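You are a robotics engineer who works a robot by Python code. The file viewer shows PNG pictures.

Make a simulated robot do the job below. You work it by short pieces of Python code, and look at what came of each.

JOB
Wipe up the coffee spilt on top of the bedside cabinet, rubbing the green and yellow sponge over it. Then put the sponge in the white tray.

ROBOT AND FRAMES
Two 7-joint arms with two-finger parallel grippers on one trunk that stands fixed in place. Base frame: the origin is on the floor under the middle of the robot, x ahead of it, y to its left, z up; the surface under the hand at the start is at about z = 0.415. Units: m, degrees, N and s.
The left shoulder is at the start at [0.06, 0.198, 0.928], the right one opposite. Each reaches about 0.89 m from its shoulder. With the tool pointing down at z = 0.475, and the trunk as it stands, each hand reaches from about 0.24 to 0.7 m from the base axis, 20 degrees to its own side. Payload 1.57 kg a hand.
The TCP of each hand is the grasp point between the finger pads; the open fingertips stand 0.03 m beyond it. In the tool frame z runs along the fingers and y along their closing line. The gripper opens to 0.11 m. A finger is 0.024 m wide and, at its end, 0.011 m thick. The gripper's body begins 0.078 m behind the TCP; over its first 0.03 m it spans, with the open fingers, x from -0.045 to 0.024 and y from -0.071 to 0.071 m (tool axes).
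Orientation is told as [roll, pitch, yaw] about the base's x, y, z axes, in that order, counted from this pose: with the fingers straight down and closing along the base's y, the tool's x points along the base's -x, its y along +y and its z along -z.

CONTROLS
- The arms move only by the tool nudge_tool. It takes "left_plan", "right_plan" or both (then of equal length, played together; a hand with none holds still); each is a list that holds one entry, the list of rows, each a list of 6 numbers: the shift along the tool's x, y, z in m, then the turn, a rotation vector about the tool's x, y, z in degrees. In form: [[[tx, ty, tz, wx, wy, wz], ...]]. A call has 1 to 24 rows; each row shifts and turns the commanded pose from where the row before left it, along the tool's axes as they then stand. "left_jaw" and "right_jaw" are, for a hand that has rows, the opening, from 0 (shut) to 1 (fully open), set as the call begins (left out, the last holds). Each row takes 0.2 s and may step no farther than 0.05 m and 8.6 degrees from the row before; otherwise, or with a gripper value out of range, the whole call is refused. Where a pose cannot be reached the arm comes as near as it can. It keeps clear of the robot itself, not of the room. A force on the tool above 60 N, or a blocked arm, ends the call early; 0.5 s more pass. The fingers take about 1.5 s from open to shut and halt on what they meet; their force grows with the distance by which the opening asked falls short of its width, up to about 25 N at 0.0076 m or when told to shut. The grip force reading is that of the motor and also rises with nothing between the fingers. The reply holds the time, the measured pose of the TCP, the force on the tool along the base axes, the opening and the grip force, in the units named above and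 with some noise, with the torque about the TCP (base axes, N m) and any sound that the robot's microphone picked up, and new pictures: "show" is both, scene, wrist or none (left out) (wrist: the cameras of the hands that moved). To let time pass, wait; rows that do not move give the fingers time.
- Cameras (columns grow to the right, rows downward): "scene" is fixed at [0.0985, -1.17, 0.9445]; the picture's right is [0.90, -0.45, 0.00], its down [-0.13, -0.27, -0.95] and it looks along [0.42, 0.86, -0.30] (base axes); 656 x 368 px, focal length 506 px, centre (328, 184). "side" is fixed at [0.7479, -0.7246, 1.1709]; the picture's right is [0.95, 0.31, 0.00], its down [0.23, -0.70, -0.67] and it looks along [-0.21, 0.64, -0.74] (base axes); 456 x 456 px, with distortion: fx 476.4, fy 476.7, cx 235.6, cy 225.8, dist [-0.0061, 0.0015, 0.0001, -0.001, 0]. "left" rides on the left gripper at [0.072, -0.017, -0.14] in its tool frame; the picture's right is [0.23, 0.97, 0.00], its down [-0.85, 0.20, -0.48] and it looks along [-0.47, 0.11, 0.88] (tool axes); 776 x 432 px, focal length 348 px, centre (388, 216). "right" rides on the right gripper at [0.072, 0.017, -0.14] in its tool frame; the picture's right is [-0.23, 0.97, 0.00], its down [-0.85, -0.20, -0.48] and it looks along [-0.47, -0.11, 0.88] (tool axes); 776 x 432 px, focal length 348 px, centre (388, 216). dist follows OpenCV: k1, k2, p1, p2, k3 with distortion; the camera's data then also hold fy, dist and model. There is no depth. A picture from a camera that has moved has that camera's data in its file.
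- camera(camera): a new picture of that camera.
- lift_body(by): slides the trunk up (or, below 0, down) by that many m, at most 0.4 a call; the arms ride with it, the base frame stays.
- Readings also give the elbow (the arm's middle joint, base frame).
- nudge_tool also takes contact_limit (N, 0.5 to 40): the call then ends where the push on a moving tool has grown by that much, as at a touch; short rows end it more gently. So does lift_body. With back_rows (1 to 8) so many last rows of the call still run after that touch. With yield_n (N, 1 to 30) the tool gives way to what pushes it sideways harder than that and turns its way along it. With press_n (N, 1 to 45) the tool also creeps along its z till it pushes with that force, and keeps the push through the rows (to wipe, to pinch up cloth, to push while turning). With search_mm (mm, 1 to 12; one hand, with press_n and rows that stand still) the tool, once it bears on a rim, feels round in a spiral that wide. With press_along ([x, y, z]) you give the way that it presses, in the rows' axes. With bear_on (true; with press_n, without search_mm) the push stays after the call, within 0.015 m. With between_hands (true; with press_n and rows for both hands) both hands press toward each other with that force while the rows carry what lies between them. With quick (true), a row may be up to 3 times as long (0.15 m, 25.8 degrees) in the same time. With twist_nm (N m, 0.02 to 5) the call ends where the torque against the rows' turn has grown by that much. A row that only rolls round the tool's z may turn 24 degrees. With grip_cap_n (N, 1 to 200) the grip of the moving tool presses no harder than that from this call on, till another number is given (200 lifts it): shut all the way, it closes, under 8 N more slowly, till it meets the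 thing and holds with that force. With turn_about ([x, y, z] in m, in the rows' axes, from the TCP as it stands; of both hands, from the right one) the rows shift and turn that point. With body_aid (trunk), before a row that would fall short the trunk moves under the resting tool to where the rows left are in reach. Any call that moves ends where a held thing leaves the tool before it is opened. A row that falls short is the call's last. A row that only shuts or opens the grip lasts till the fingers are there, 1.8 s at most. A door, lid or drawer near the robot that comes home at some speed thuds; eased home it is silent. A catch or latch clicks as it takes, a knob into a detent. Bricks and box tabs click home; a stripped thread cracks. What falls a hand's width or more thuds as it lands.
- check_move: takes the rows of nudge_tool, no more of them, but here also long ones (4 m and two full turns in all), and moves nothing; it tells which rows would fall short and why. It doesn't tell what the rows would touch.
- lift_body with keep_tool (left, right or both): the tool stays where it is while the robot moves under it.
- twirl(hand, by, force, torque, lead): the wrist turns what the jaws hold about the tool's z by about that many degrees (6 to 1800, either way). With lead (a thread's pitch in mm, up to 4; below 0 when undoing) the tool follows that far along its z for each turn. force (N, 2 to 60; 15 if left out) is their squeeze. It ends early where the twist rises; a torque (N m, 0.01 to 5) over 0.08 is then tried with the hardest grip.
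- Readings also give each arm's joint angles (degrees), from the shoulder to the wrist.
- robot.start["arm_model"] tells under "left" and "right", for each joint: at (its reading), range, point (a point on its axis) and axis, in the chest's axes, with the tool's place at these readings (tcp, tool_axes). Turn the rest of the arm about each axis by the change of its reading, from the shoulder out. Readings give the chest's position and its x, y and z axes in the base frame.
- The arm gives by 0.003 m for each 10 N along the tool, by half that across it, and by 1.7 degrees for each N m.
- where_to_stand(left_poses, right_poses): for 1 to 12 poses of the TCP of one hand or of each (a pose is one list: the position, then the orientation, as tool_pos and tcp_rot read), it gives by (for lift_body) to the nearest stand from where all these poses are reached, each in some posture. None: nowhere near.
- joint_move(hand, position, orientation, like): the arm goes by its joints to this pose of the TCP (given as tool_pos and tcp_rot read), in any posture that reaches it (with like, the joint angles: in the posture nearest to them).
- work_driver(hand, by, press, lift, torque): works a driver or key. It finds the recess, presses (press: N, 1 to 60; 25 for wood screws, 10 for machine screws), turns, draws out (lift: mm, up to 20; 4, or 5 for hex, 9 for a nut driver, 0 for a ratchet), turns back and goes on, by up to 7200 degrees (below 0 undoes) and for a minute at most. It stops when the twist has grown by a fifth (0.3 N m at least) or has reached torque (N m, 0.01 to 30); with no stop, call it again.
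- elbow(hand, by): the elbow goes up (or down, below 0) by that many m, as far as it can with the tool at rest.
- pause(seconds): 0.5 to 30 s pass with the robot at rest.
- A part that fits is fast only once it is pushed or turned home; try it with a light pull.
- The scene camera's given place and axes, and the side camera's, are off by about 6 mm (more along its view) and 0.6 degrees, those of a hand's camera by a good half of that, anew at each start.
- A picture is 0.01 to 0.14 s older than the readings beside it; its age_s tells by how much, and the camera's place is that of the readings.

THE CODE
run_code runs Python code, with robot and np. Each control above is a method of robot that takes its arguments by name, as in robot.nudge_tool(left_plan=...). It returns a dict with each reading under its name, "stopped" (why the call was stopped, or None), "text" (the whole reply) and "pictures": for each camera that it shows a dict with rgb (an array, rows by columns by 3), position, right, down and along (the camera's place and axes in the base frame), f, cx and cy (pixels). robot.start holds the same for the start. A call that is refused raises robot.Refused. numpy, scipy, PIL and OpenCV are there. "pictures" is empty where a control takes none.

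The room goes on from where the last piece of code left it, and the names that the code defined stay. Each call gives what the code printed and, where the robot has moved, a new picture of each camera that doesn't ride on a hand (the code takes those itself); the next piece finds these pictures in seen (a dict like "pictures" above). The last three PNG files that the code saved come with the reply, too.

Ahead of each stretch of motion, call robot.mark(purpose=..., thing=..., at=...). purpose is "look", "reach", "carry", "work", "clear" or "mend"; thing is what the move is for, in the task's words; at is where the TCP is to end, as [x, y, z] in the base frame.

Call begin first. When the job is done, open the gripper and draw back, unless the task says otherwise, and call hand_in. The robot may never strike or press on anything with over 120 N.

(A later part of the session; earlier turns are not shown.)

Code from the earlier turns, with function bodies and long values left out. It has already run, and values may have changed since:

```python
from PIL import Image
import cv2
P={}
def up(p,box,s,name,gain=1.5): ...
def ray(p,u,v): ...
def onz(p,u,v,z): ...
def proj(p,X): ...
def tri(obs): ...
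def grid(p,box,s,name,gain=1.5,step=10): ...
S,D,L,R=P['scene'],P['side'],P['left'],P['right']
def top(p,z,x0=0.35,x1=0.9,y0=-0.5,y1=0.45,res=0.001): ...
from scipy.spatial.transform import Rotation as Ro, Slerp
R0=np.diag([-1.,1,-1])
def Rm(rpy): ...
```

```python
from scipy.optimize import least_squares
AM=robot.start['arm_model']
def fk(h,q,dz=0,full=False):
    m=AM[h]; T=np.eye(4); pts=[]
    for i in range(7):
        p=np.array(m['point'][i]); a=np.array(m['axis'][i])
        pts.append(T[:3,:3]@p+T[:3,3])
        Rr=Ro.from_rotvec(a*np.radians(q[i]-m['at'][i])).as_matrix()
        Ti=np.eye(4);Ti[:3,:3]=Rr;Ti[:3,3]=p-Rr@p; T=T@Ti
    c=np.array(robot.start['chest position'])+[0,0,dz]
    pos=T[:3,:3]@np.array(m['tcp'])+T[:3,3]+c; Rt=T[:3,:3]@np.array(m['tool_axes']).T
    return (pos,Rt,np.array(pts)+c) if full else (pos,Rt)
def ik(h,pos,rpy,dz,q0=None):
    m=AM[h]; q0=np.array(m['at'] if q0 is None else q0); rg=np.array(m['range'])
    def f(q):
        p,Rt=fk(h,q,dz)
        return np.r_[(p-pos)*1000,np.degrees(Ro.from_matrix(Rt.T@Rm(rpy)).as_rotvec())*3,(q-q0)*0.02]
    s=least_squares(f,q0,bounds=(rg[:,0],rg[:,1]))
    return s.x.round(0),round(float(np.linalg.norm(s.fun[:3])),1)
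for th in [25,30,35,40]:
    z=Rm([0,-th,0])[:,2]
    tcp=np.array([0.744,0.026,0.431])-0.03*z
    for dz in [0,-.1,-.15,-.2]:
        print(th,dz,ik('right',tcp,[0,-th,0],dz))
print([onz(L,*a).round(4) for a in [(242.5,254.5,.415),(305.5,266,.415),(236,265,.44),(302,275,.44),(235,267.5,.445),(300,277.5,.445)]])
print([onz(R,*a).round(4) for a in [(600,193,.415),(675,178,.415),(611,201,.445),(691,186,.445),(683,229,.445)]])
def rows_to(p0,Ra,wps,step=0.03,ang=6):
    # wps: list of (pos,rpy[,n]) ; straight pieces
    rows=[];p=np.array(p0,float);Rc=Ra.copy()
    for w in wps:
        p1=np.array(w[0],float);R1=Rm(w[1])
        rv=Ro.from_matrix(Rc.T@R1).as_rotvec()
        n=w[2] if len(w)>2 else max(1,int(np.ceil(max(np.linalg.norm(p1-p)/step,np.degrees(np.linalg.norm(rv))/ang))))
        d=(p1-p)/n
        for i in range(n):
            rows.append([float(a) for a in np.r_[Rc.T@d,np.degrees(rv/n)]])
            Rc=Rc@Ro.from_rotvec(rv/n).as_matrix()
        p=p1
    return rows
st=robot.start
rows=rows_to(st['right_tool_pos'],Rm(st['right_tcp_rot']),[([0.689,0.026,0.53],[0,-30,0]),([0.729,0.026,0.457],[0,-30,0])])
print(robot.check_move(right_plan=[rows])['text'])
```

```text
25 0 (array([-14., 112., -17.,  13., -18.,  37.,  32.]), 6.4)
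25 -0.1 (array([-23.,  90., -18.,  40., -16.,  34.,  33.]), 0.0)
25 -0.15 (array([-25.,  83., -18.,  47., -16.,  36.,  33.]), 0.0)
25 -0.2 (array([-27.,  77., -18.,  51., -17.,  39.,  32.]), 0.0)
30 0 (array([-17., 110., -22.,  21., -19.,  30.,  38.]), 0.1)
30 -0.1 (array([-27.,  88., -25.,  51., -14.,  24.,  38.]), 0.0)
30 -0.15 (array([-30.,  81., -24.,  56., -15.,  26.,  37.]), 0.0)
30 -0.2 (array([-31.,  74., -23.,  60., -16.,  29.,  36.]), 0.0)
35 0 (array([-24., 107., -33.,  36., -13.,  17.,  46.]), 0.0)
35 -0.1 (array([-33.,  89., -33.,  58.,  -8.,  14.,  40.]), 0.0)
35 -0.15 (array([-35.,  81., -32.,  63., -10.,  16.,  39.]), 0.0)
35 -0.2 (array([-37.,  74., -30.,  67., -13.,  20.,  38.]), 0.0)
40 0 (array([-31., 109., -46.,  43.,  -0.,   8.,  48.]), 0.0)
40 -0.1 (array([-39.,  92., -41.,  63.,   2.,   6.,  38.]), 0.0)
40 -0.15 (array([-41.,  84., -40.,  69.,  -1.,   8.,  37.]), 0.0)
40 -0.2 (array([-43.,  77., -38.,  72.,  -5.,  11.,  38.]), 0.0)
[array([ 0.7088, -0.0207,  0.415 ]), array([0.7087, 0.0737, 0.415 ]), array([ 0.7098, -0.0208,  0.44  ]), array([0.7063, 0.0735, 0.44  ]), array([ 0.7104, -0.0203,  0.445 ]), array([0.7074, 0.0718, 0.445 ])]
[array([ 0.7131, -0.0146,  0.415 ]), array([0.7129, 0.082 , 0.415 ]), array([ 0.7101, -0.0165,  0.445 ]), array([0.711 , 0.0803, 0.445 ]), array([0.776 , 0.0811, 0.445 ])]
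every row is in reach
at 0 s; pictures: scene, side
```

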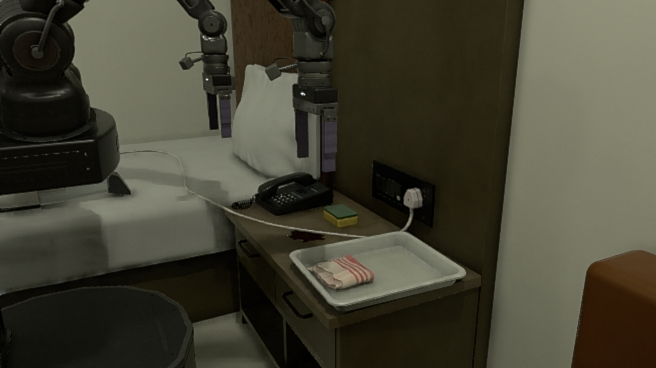

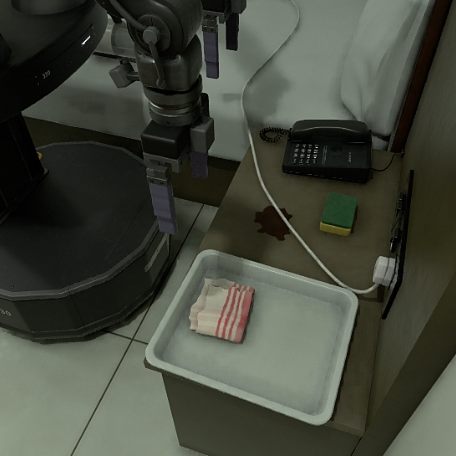

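```python
TH=27
zt=Rm([0,-TH,0])[:,2]
G=np.array([0.744,0.028,0.431])-0.03*zt
robot.mark(purpose='reach',thing='green and yellow sponge',at=[float(a) for a in G])
st=robot.lift_body(by=-0.1)
print(st['text'])
def go(wps,step=0.03,ang=6,pr=True,**k):
    global st
    rows=rows_to(st['right_tool_pos'],Rm(st['right_tcp_rot']),wps,step,ang)
    st=robot.nudge_tool(right_plan=[rows],**k)
    if pr: print('\n'.join(l for l in st['text'].split('\n') if not l.startswith(('left_','chest','trunk'))))
    return st
pre=G-0.06*zt
rows=rows_to(st['right_tool_pos'],Rm(st['right_tcp_rot']),[(pre,[0,-TH,0])])
ck=robot.check_move(right_plan=[rows])['text'];print(ck)
if 'every row' in ck:
    go([(pre,[0,-TH,0])],show='wrist')
    W=st['pictures']['right']
    grid(W,(0,0,776,432),2,'a.png',step=50)
```

```text
t: 1.8
left_tool_pos: [0.4411, 0.14, 0.6076]
left_tcp_rot: [0.0, 0.0, 0.0]
left_ft_force: [0.6, -0.1, 0.5]
left_moment: [-0.01, 0.01, 0.03]
left_opening: 0.1098
left_finger_force: 0.0
left_joint angles: [-31.7, 28.5, -25.1, 120.0, -13.4, 37.7, 19.8]
left_elbow: [0.2156, 0.212, 1.0934]
right_tool_pos: [0.5223, -0.2667, 0.6093]
right_tcp_rot: [0.1, 0.1, 0.1]
right_ft_force: [0.0, -0.1, 0.1]
right_moment: [0.03, -0.02, -0.02]
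right_opening: 0.1099
right_finger_force: 0.1
right_joint angles: [-5.4, 32.1, -15.3, 100.4, -16.3, 46.9, 3.5]
right_elbow: [0.2519, -0.2728, 1.0586]
trunk travel left (down, up): [-0.276, 0.314]
chest position: [0.0021, -0.0003, 0.8267]
chest axes: [[1.0, 0.0, -0.0019], [0.0, 1.0, 0.0003], [0.0019, -0.0003, 1.0]]
every row is in reach
t: 5.2
right_tool_pos: [0.7019, 0.0269, 0.5127]
right_tcp_rot: [-0.2, -26.7, -0.2]
right_ft_force: [0.4, 0.2, 0.5]
right_moment: [0.0, 0.01, -0.01]
right_opening: 0.1099
right_finger_force: 0.0
right_joint angles: [-30.9, 75.9, -21.8, 63.6, -18.1, 26.4, 38.8]
right_elbow: [0.3327, -0.0758, 0.9175]
right joints allow a turn about the tool's z of: [170.0, -230.0]
at 5 s; pictures: scene, side, a.png
```

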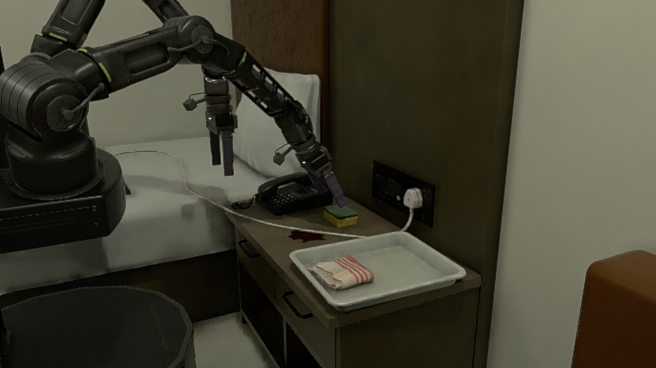

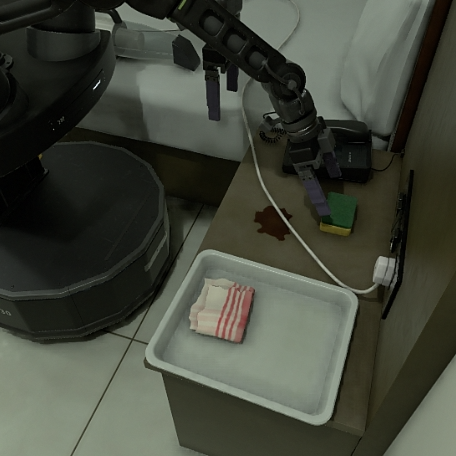

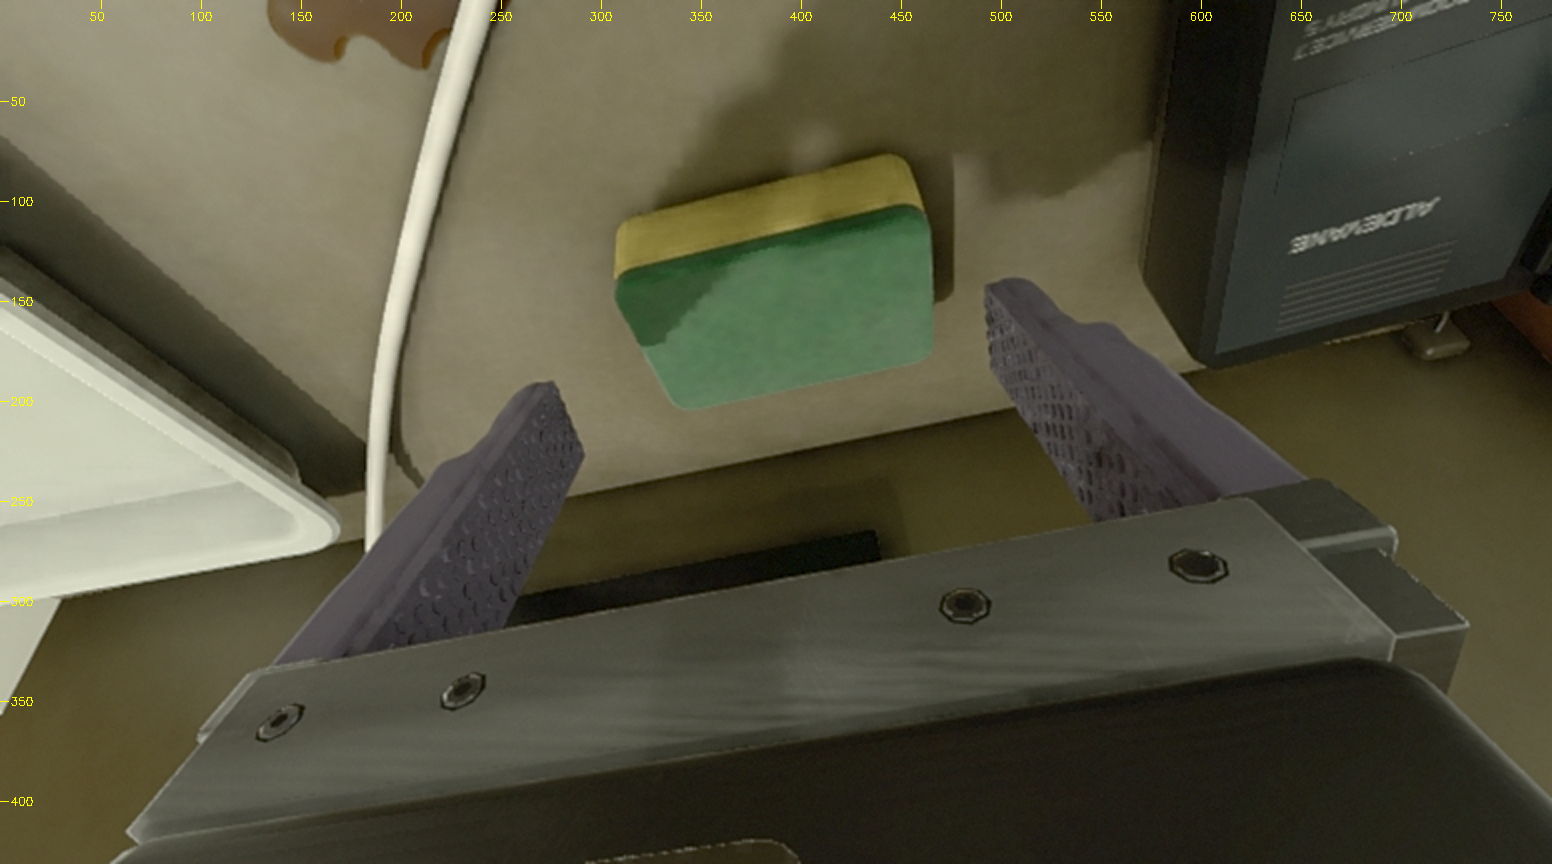

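```python
W0=W
print(tri([(W,467,177),(R,683,229)]),tri([(W,464,104),(R,691,186),(L,300,277.5)]),tri([(W,305,142),(R,611,201),(L,235,267.5)]))
print(tri([(W,453,73),(R,675,178),(L,305.5,266)]),tri([(W,306,110),(R,600,193),(L,242.5,254.5)]))
print(tri([(W,213,34),(R,579,157.5)]))
Rt=Rm(st['right_tcp_rot']);p=np.array(st['right_tool_pos'])
for sy in (-1,1):
    for sx in (-1,1):
        print(sy,sx,proj(W,p+Rt@np.array([sx*.012,sy*.055,.03])).round(1))
a=top(W,.445,.66,.82,-.06,.12,.0003);b=top(W,.415,.66,.82,-.06,.12,.0003)
Image.fromarray(np.hstack([a,b])).save('a.png')
grid(W,(250,60,530,250),5,'b.png')
```

```text
(array([0.7716, 0.0769, 0.4478]), [0.0018, 0.0018]) (array([0.7037, 0.0738, 0.4516]), [0.0016, 0.0025, 0.002]) (array([ 0.7075, -0.0185,  0.4477]), [0.0014, 0.0008, 0.0009])
(array([0.7051, 0.075 , 0.4219]), [0.0018, 0.0032, 0.0015]) (array([ 0.7069, -0.0184,  0.4195]), [0.0017, 0.003, 0.0017])
(array([ 0.6514, -0.0452,  0.417 ]), [0.0016, 0.0016])
-1 -1 [[298.3 225.5]]
-1 1 [[282.6 187.4]]
1 -1 [[495.1 184.4]]
1 1 [[491.  141.1]]
at 5 s; pictures: a.png, b.png
```

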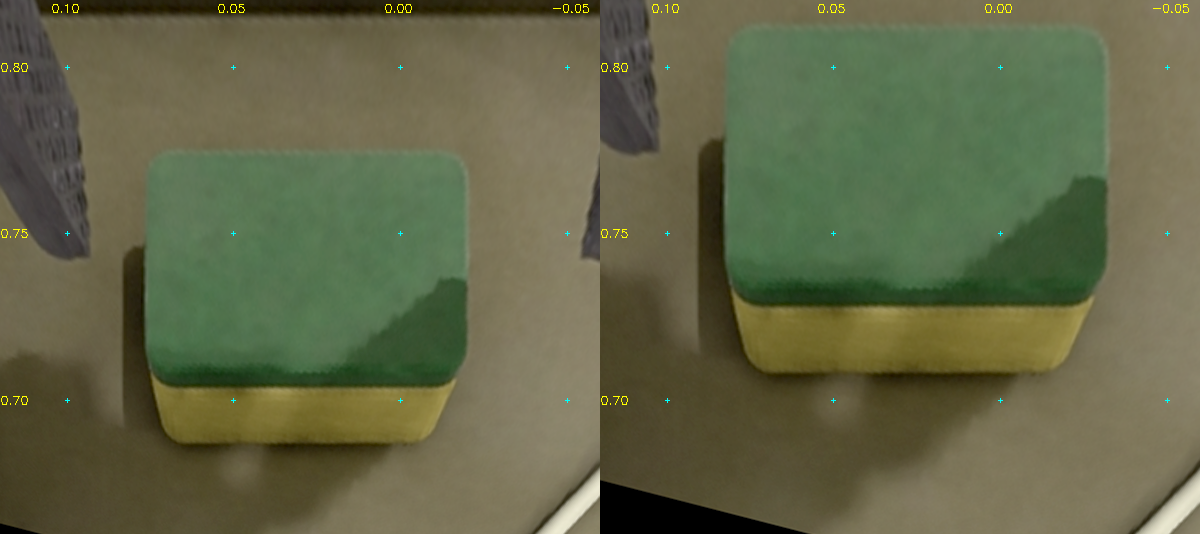

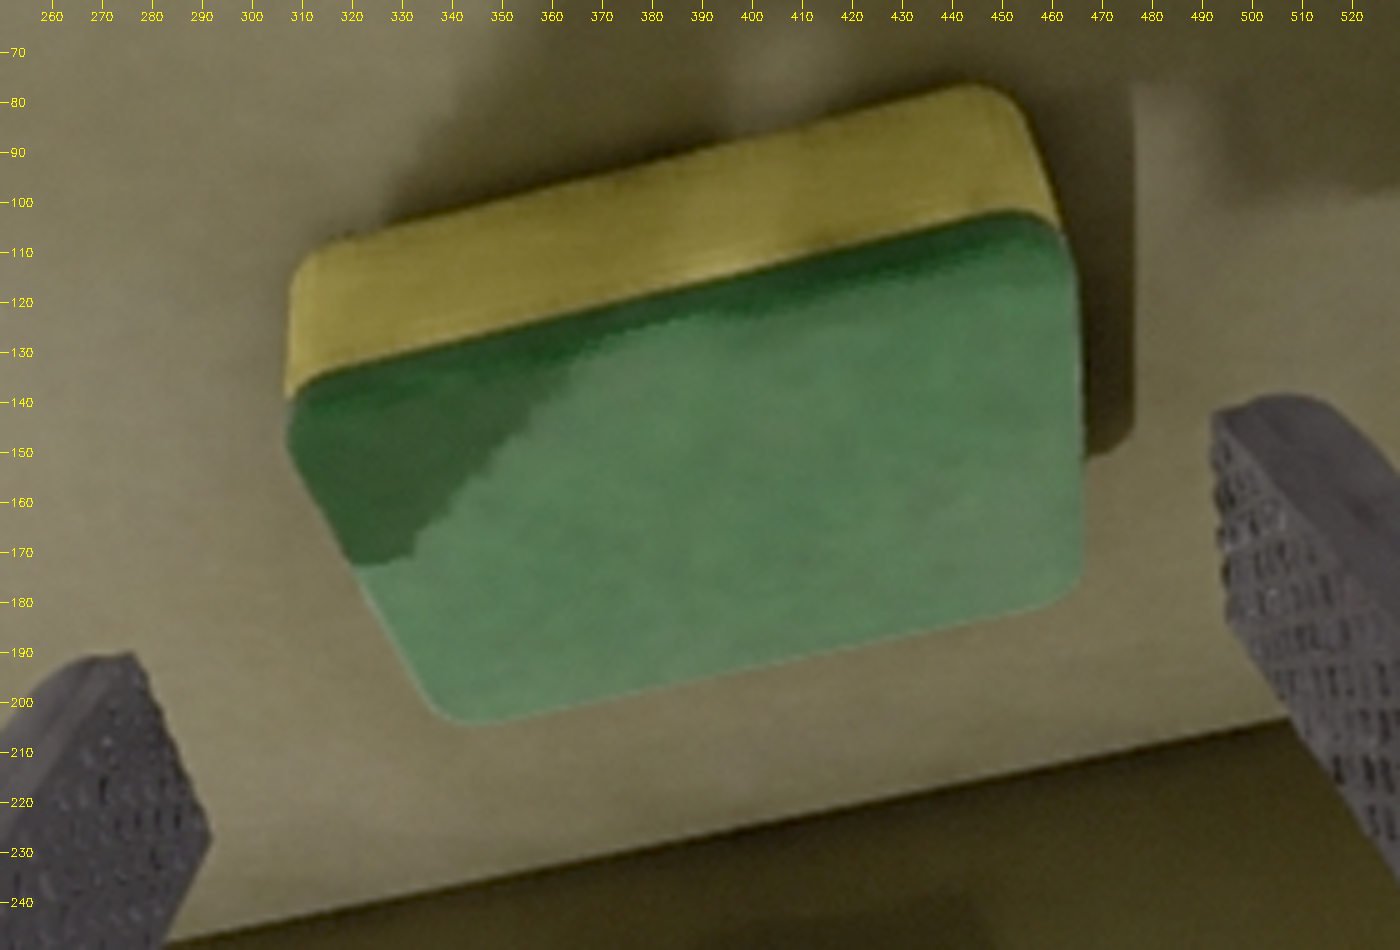

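```python
G=np.array([0.744,0.029,0.4315])-0.03*zt
robot.mark(purpose='reach',thing='green and yellow sponge',at=[float(a) for a in G])
go([(G,[0,-TH,0])],step=0.012,contact_limit=4)
if not st['stopped']:
    st=robot.nudge_tool(right_plan=[[[0]*6]],right_jaw=0,grip_cap_n=15,show='wrist')
    print(st['text'])
W=robot.camera(camera='right')['pictures']['right']
grid(W,(0,0,776,432),2,'a.png',step=50)
grid(robot.camera(camera='scene')['pictures']['scene'],(270,165,390,255),10,'b.png')
```

```text
t: 8.2
right_tool_pos: [0.7314, 0.0282, 0.4567]
right_tcp_rot: [0.0, -27.3, 0.2]
right_ft_force: [-0.6, -0.2, -0.6]
right_moment: [0.01, 0.04, -0.01]
right_opening: 0.1099
right_finger_force: 0.0
right_joint angles: [-24.3, 88.9, -19.8, 44.8, -17.5, 30.1, 35.8]
right_elbow: [0.3476, -0.0822, 0.8408]
right joints allow a turn about the tool's z of: [160.0, -220.0]
t: 11.4
left_tool_pos: [0.4388, 0.1413, 0.6075]
left_tcp_rot: [0.0, 0.0, 0.0]
left_ft_force: [-0.6, -0.1, 0.2]
left_mean force: [-0.01, -0.13, 0.03]
left_moment: [-0.03, -0.01, 0.0]
left_opening: 0.1098
left_finger_force: 0.0
left_joint angles: [-31.7, 28.5, -25.1, 120.1, -13.4, 37.6, 19.8]
left_elbow: [0.2199, 0.2111, 1.091]
right_tool_pos: [0.7314, 0.0282, 0.4589]
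right_tcp_rot: [0.1, -27.8, 0.1]
right_ft_force: [0.3, 0.3, 4.3]
right_mean force: [0.02, -0.02, 1.68]
right_moment: [0.0, -0.03, 0.0]
right_opening: 0.0554
right_finger_force: 9.0
right_joint angles: [-24.8, 88.2, -20.3, 46.5, -17.7, 28.7, 36.5]
right_elbow: [0.3458, -0.0785, 0.8451]
right joints allow a turn about the tool's z of: [160.0, -220.0]
trunk travel left (down, up): [-0.276, 0.314]
chest position: [0.0018, 0.0, 0.8264]
chest axes: [[1.0, 0.0, -0.0019], [0.0, 1.0, -0.0005], [0.0019, 0.0005, 1.0]]
at 11 s; pictures: scene, side, a.png, b.png
```

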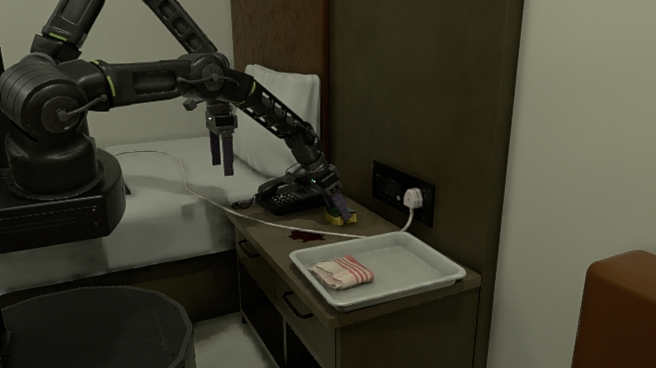

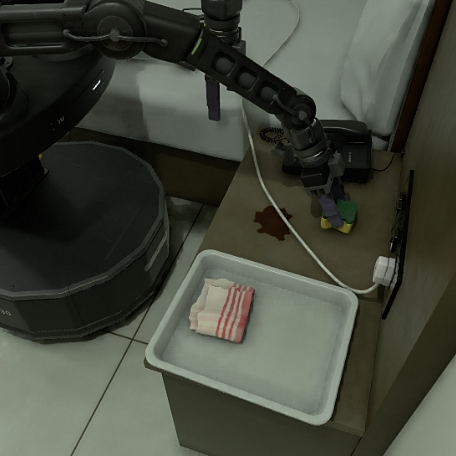

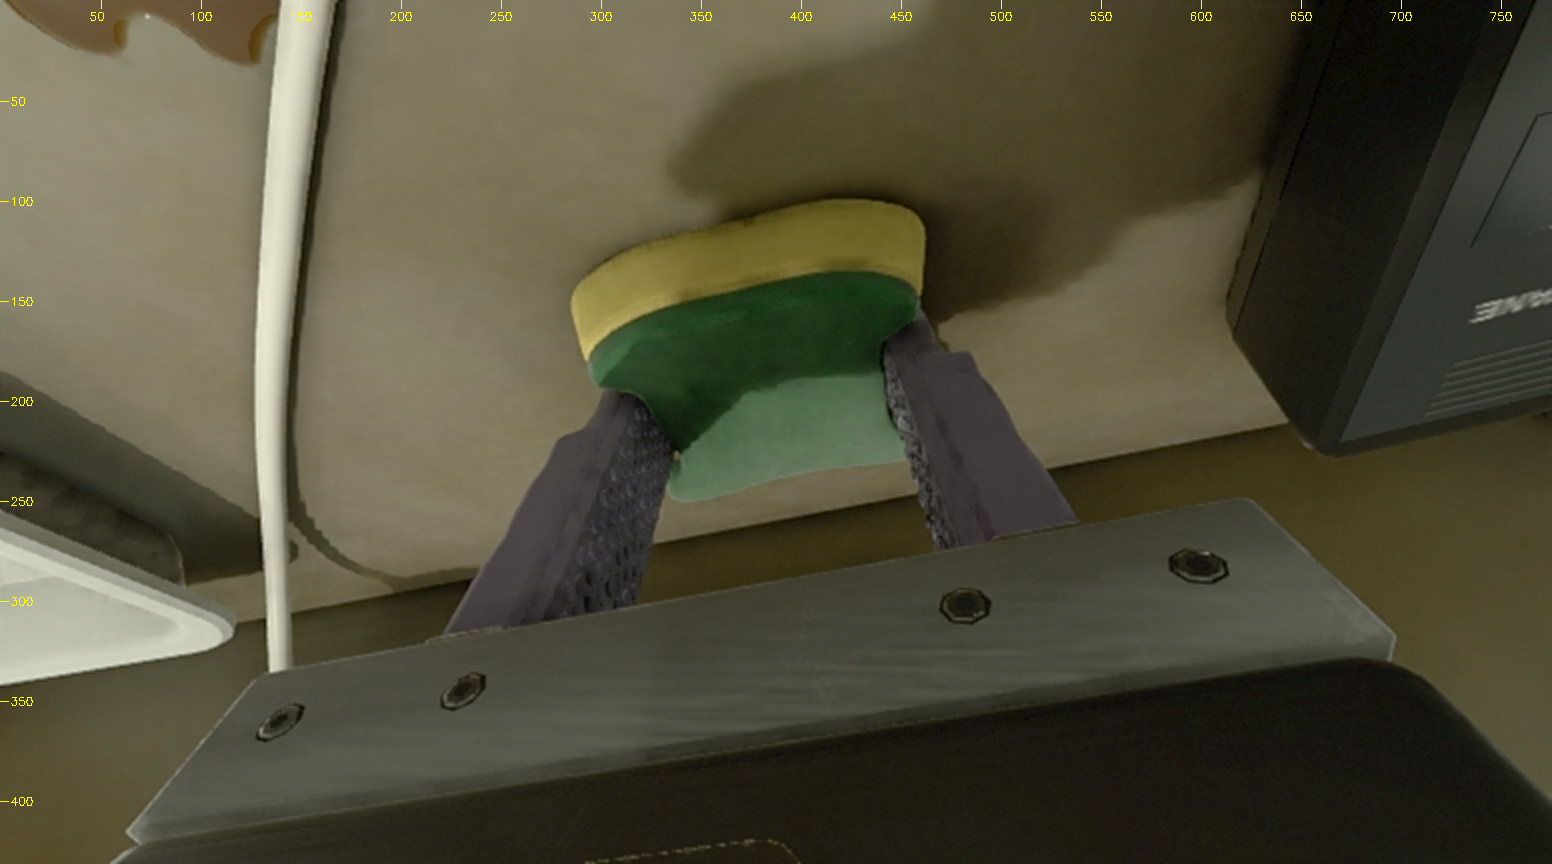

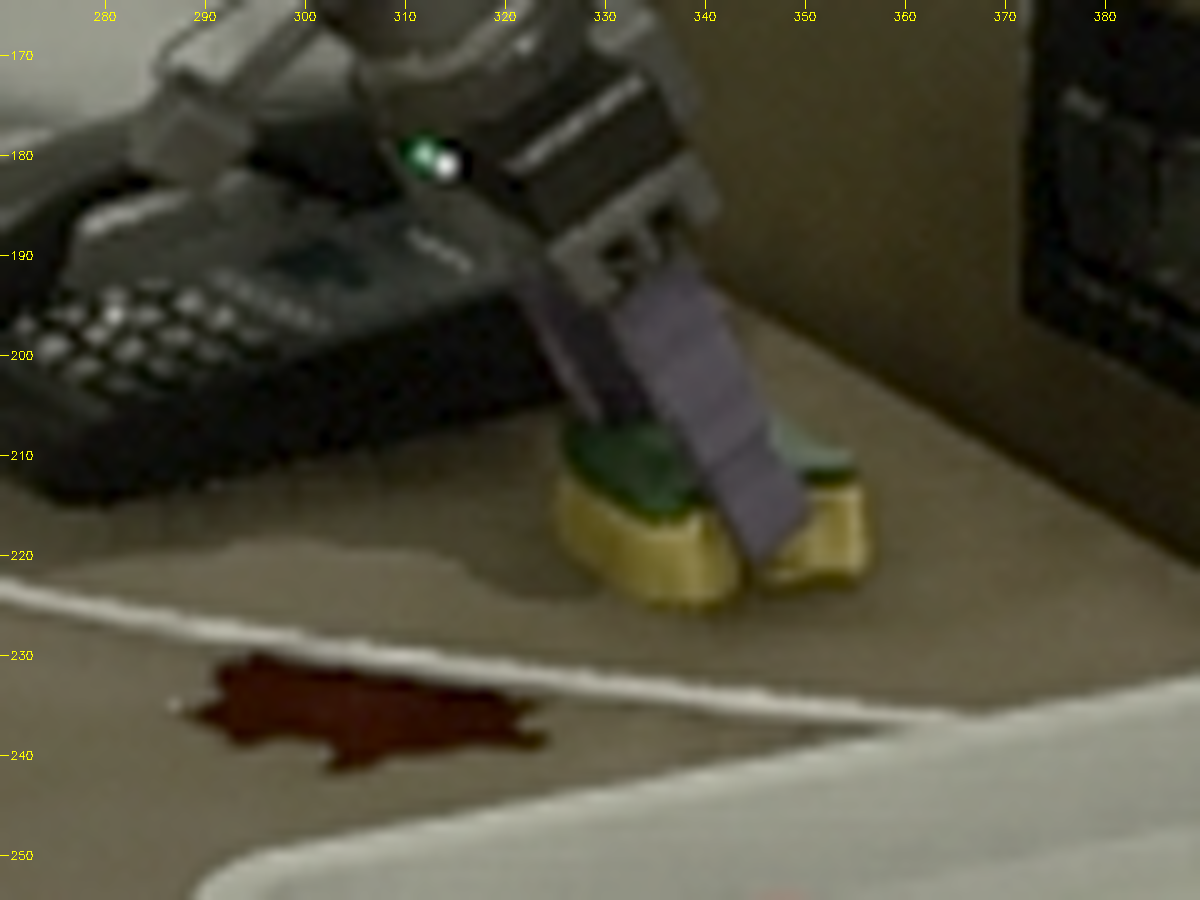

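```python
r=robot.camera(camera='right');print(r['text'])
W1=r['pictures']['right']
a=top(W1,.416,.52,.82,-.15,.15,.0005);b=top(R,.416,.52,.82,-.15,.15,.0005)
Lp=robot.camera(camera='left')['pictures']['left']
c=top(Lp,.416,.52,.82,-.15,.15,.0005);d=top(D,.416,.52,.82,-.15,.15,.0005)
Image.fromarray(np.vstack([np.hstack([a,b]),np.hstack([c,d])])).save('a.png')
grid(Lp,(0,0,776,432),2,'b.png',step=50)
im=R['rgb'].astype(int)
m=(im[...,0]>1.8*im[...,1])&(im[...,0]<70);m[:70]=0;m[165:]=0;m[:,:550]=0;m[:,650:]=0
vs,us=np.nonzero(m)
SP=np.array([onz(R,u,v,.416)[:2] for u,v in zip(us,vs)])
print(len(SP),SP.mean(0),SP.min(0),SP.max(0))
for yaw in (0,30,40):
    n=np.array([np.cos(np.radians(yaw)),np.sin(np.radians(yaw))]);t=np.array([-n[1],n[0]])
    print(yaw,((SP-SP.mean(0))@n).min(),((SP-SP.mean(0))@n).max(),((SP-SP.mean(0))@t).min(),((SP-SP.mean(0))@t).max())
```

```text
taken
3130 [ 0.60806995 -0.02196698] [ 0.56807613 -0.0685956 ] [0.65209998 0.02628609]
0 -0.03999382393705242 0.04403002712860149 -0.04662861512318919 0.04825306766221135
30 -0.03795364799425729 0.046781012155144554 -0.0562861261728209 0.04891569816743965
40 -0.040068966804776895 0.04739230835204185 -0.05671213385137036 0.04693010893100075
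at 11 s; pictures: a.png, b.png
```

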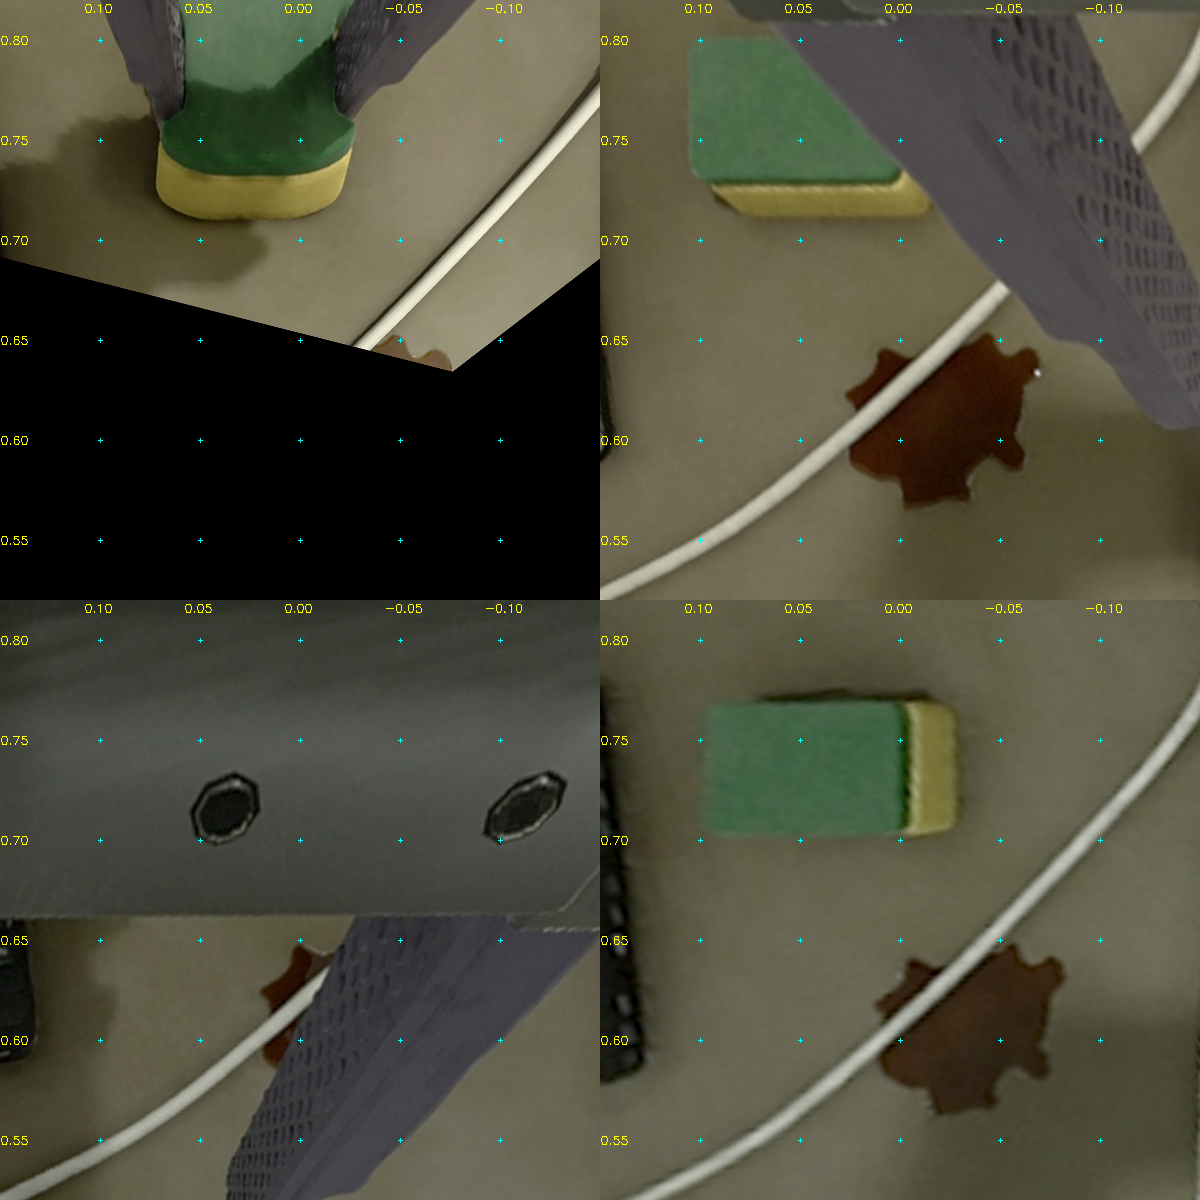

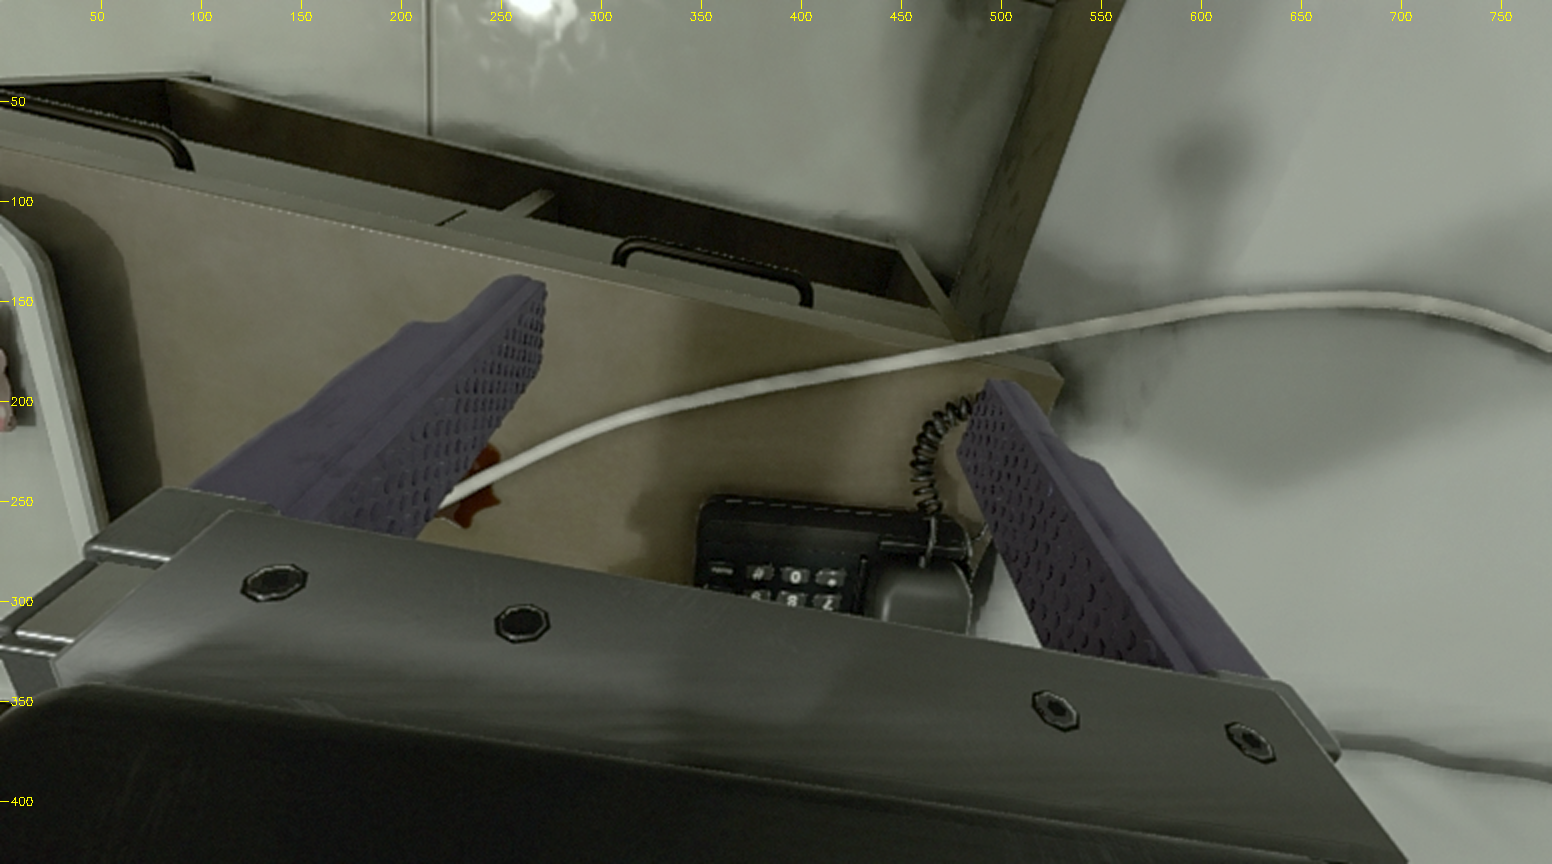

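```python
C=np.array([0.607,-0.025]);YW=40
nv=np.array([np.cos(np.radians(YW)),np.sin(np.radians(YW))]);tv=np.array([-nv[1],nv[0]])
def tc(n,t,z): return np.r_[C+(n-0.0095)*nv+t*tv,z]
def nt(p): 
    d=np.array(p[:2])-C; return round(float(d@nv+0.0095),4),round(float(d@tv),4)
A=tc(-0.05,-0.028,0.468)
robot.mark(purpose='carry',thing='green and yellow sponge',at=[float(a) for a in A])
p0=np.array(st['right_tool_pos'])
wps=[]
N=12
for i in range(1,N+1):
    u=i/N; s=3*u*u-2*u**3
    p=p0+(A-p0)*s; p[2]+=0.04*np.sin(np.pi*u)
    wps.append((p,[0,-27.3,YW*s],1))
go(wps,show='wrist')
W=st['pictures']['right']
grid(W,(0,0,776,432),2,'a.png',step=50)
grid(robot.camera(camera='scene')['pictures']['scene'],(250,185,370,265),10,'b.png')
grid(robot.camera(camera='left')['pictures']['left'],(0,50,400,330),3,'c.png',step=50)
```

```text
t: 13.6
right_tool_pos: [0.6096, -0.0626, 0.4968]
right_tcp_rot: [-0.1, -27.3, 32.4]
right_ft_force: [0.4, 0.4, 0.9]
right_moment: [0.0, 0.0, -0.03]
right_opening: 0.0071
right_finger_force: 0.0
right_joint angles: [-7.8, 54.7, -4.5, 98.5, -32.7, 5.4, 1.5]
right_elbow: [0.3298, -0.2171, 0.9811]
right joints allow a turn about the tool's z of: [270.0, -210.0]
stopped in row 9 (right hand): the held thing left the tool; the commanded pose is now the measured one
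at 14 s; pictures: scene, side, a.png, b.png, c.png
```

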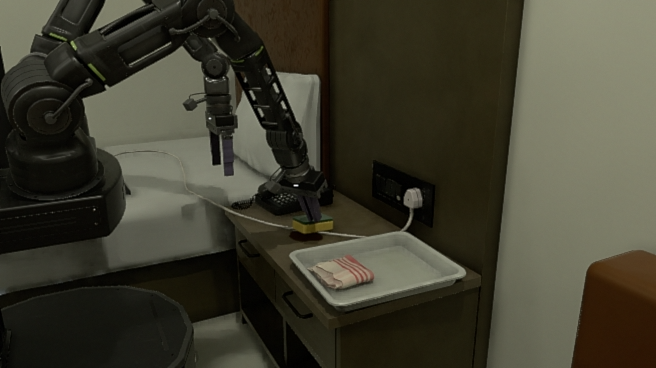

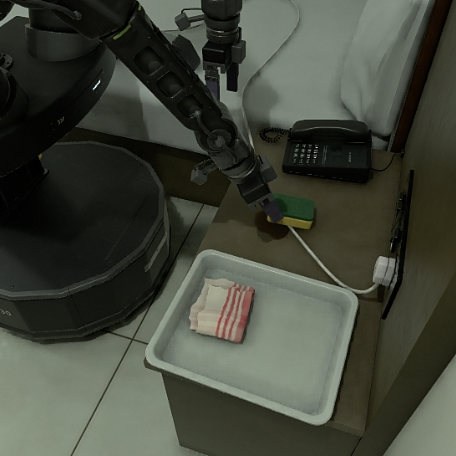

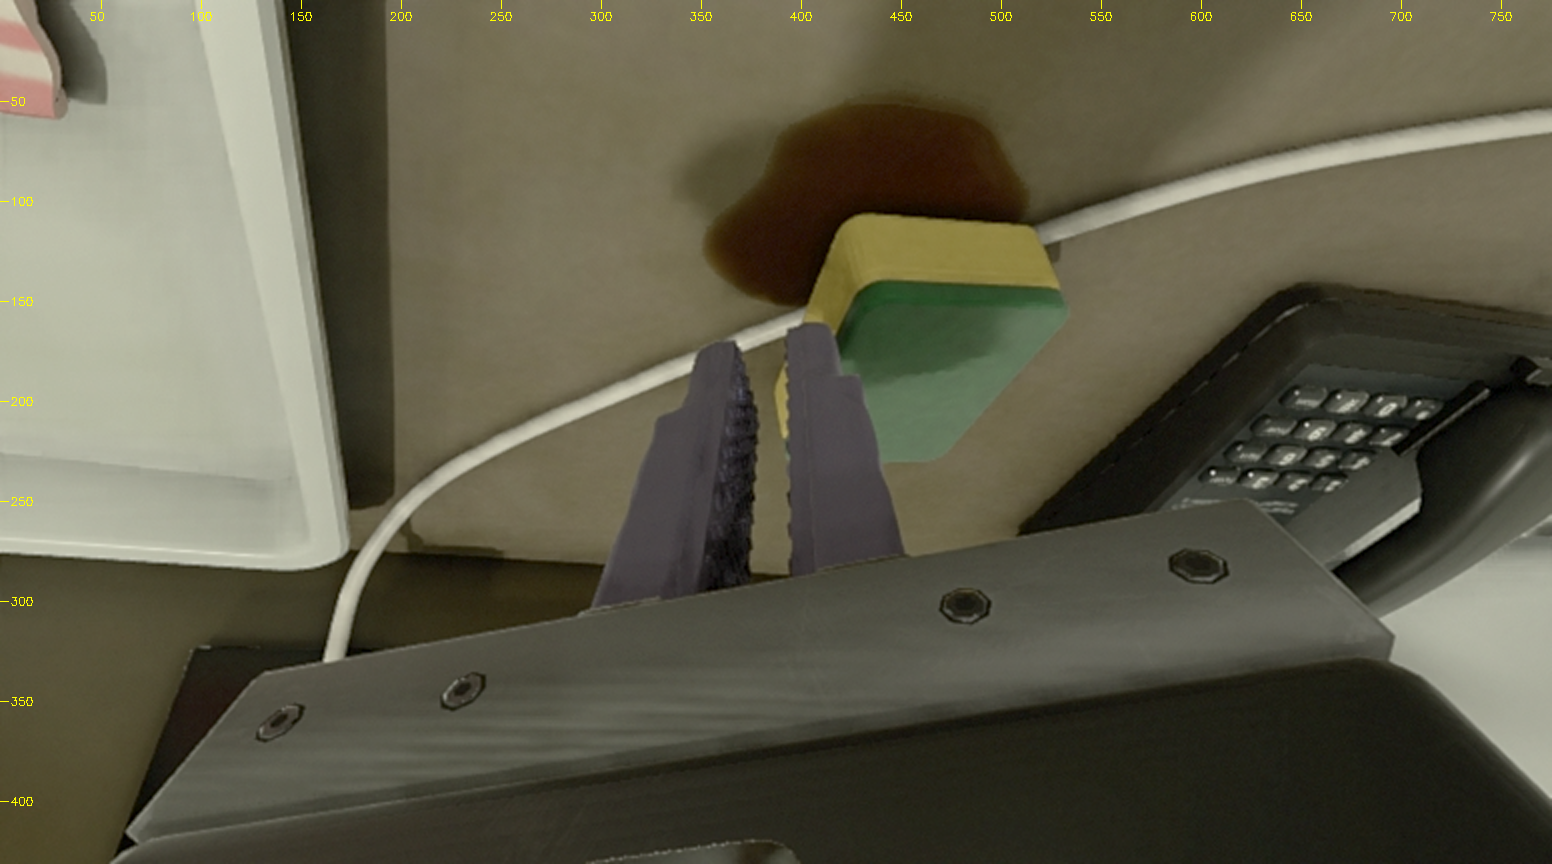

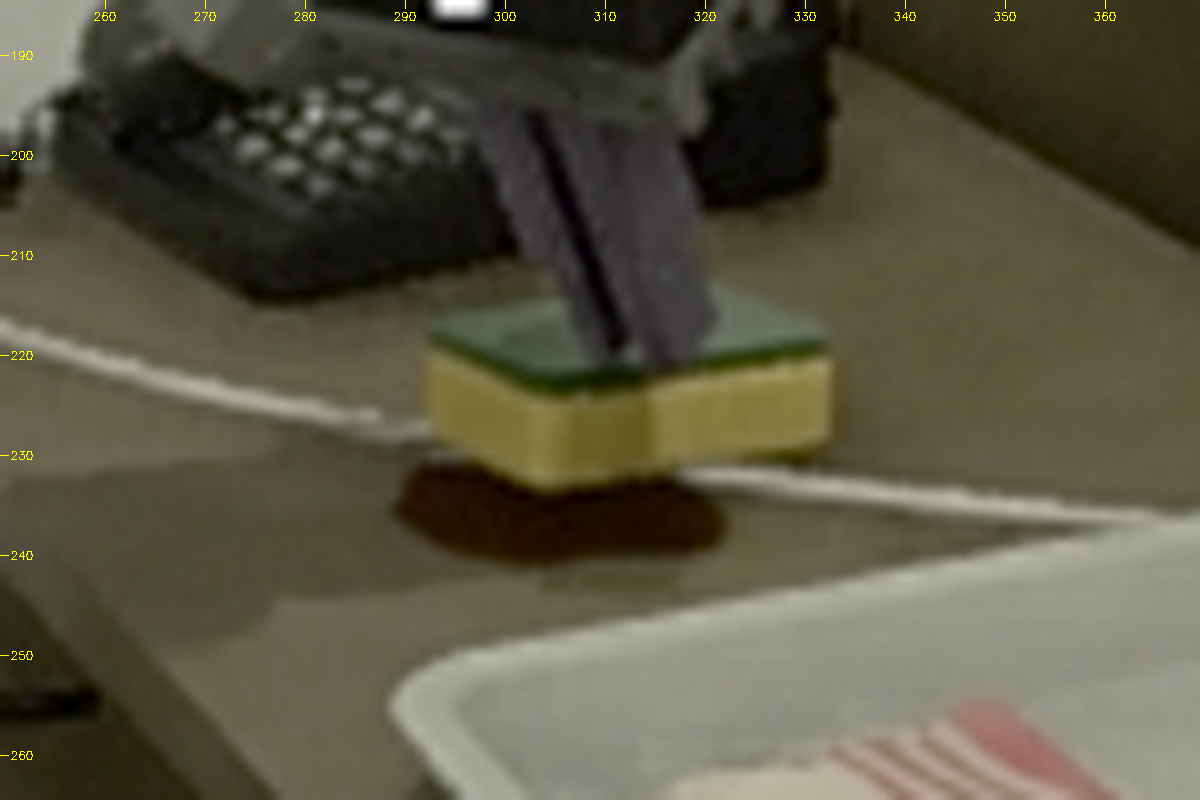

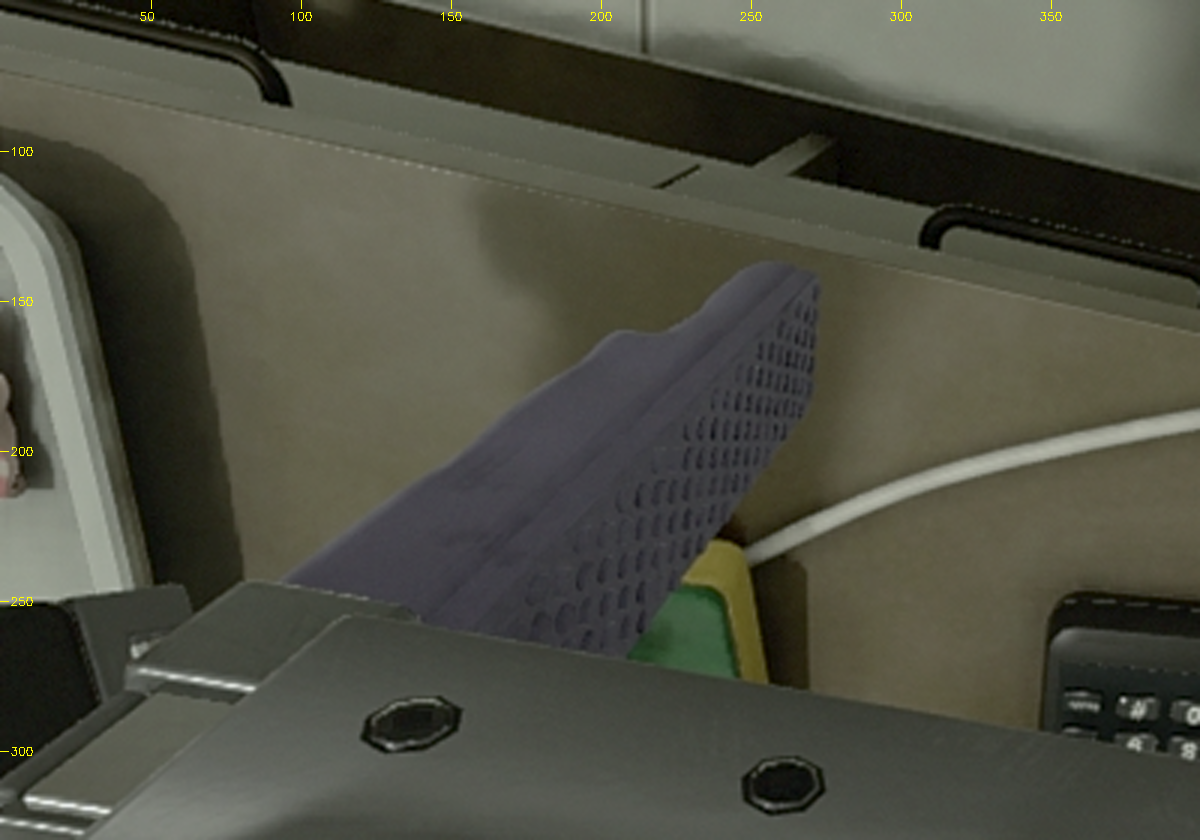

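```python
W2=robot.camera(camera='right')['pictures']['right']
D2=robot.camera(camera='side')['pictures']['side'];S2=robot.camera(camera='scene')['pictures']['scene']
grid(W2,(330,40,570,250),5,'a.png')
grid(D2,(240,175,340,255),11,'b.png')
a=top(W2,.416,.52,.78,-.12,.14,.0005);b=top(W2,.447,.52,.78,-.12,.14,.0005)
c=top(D2,.416,.52,.78,-.12,.14,.0005);d=top(D2,.447,.52,.78,-.12,.14,.0005)
Image.fromarray(np.vstack([np.hstack([a,b]),np.hstack([c,d])])).save('c.png')
```

```text
at 14 s; pictures: a.png, b.png, c.png
```

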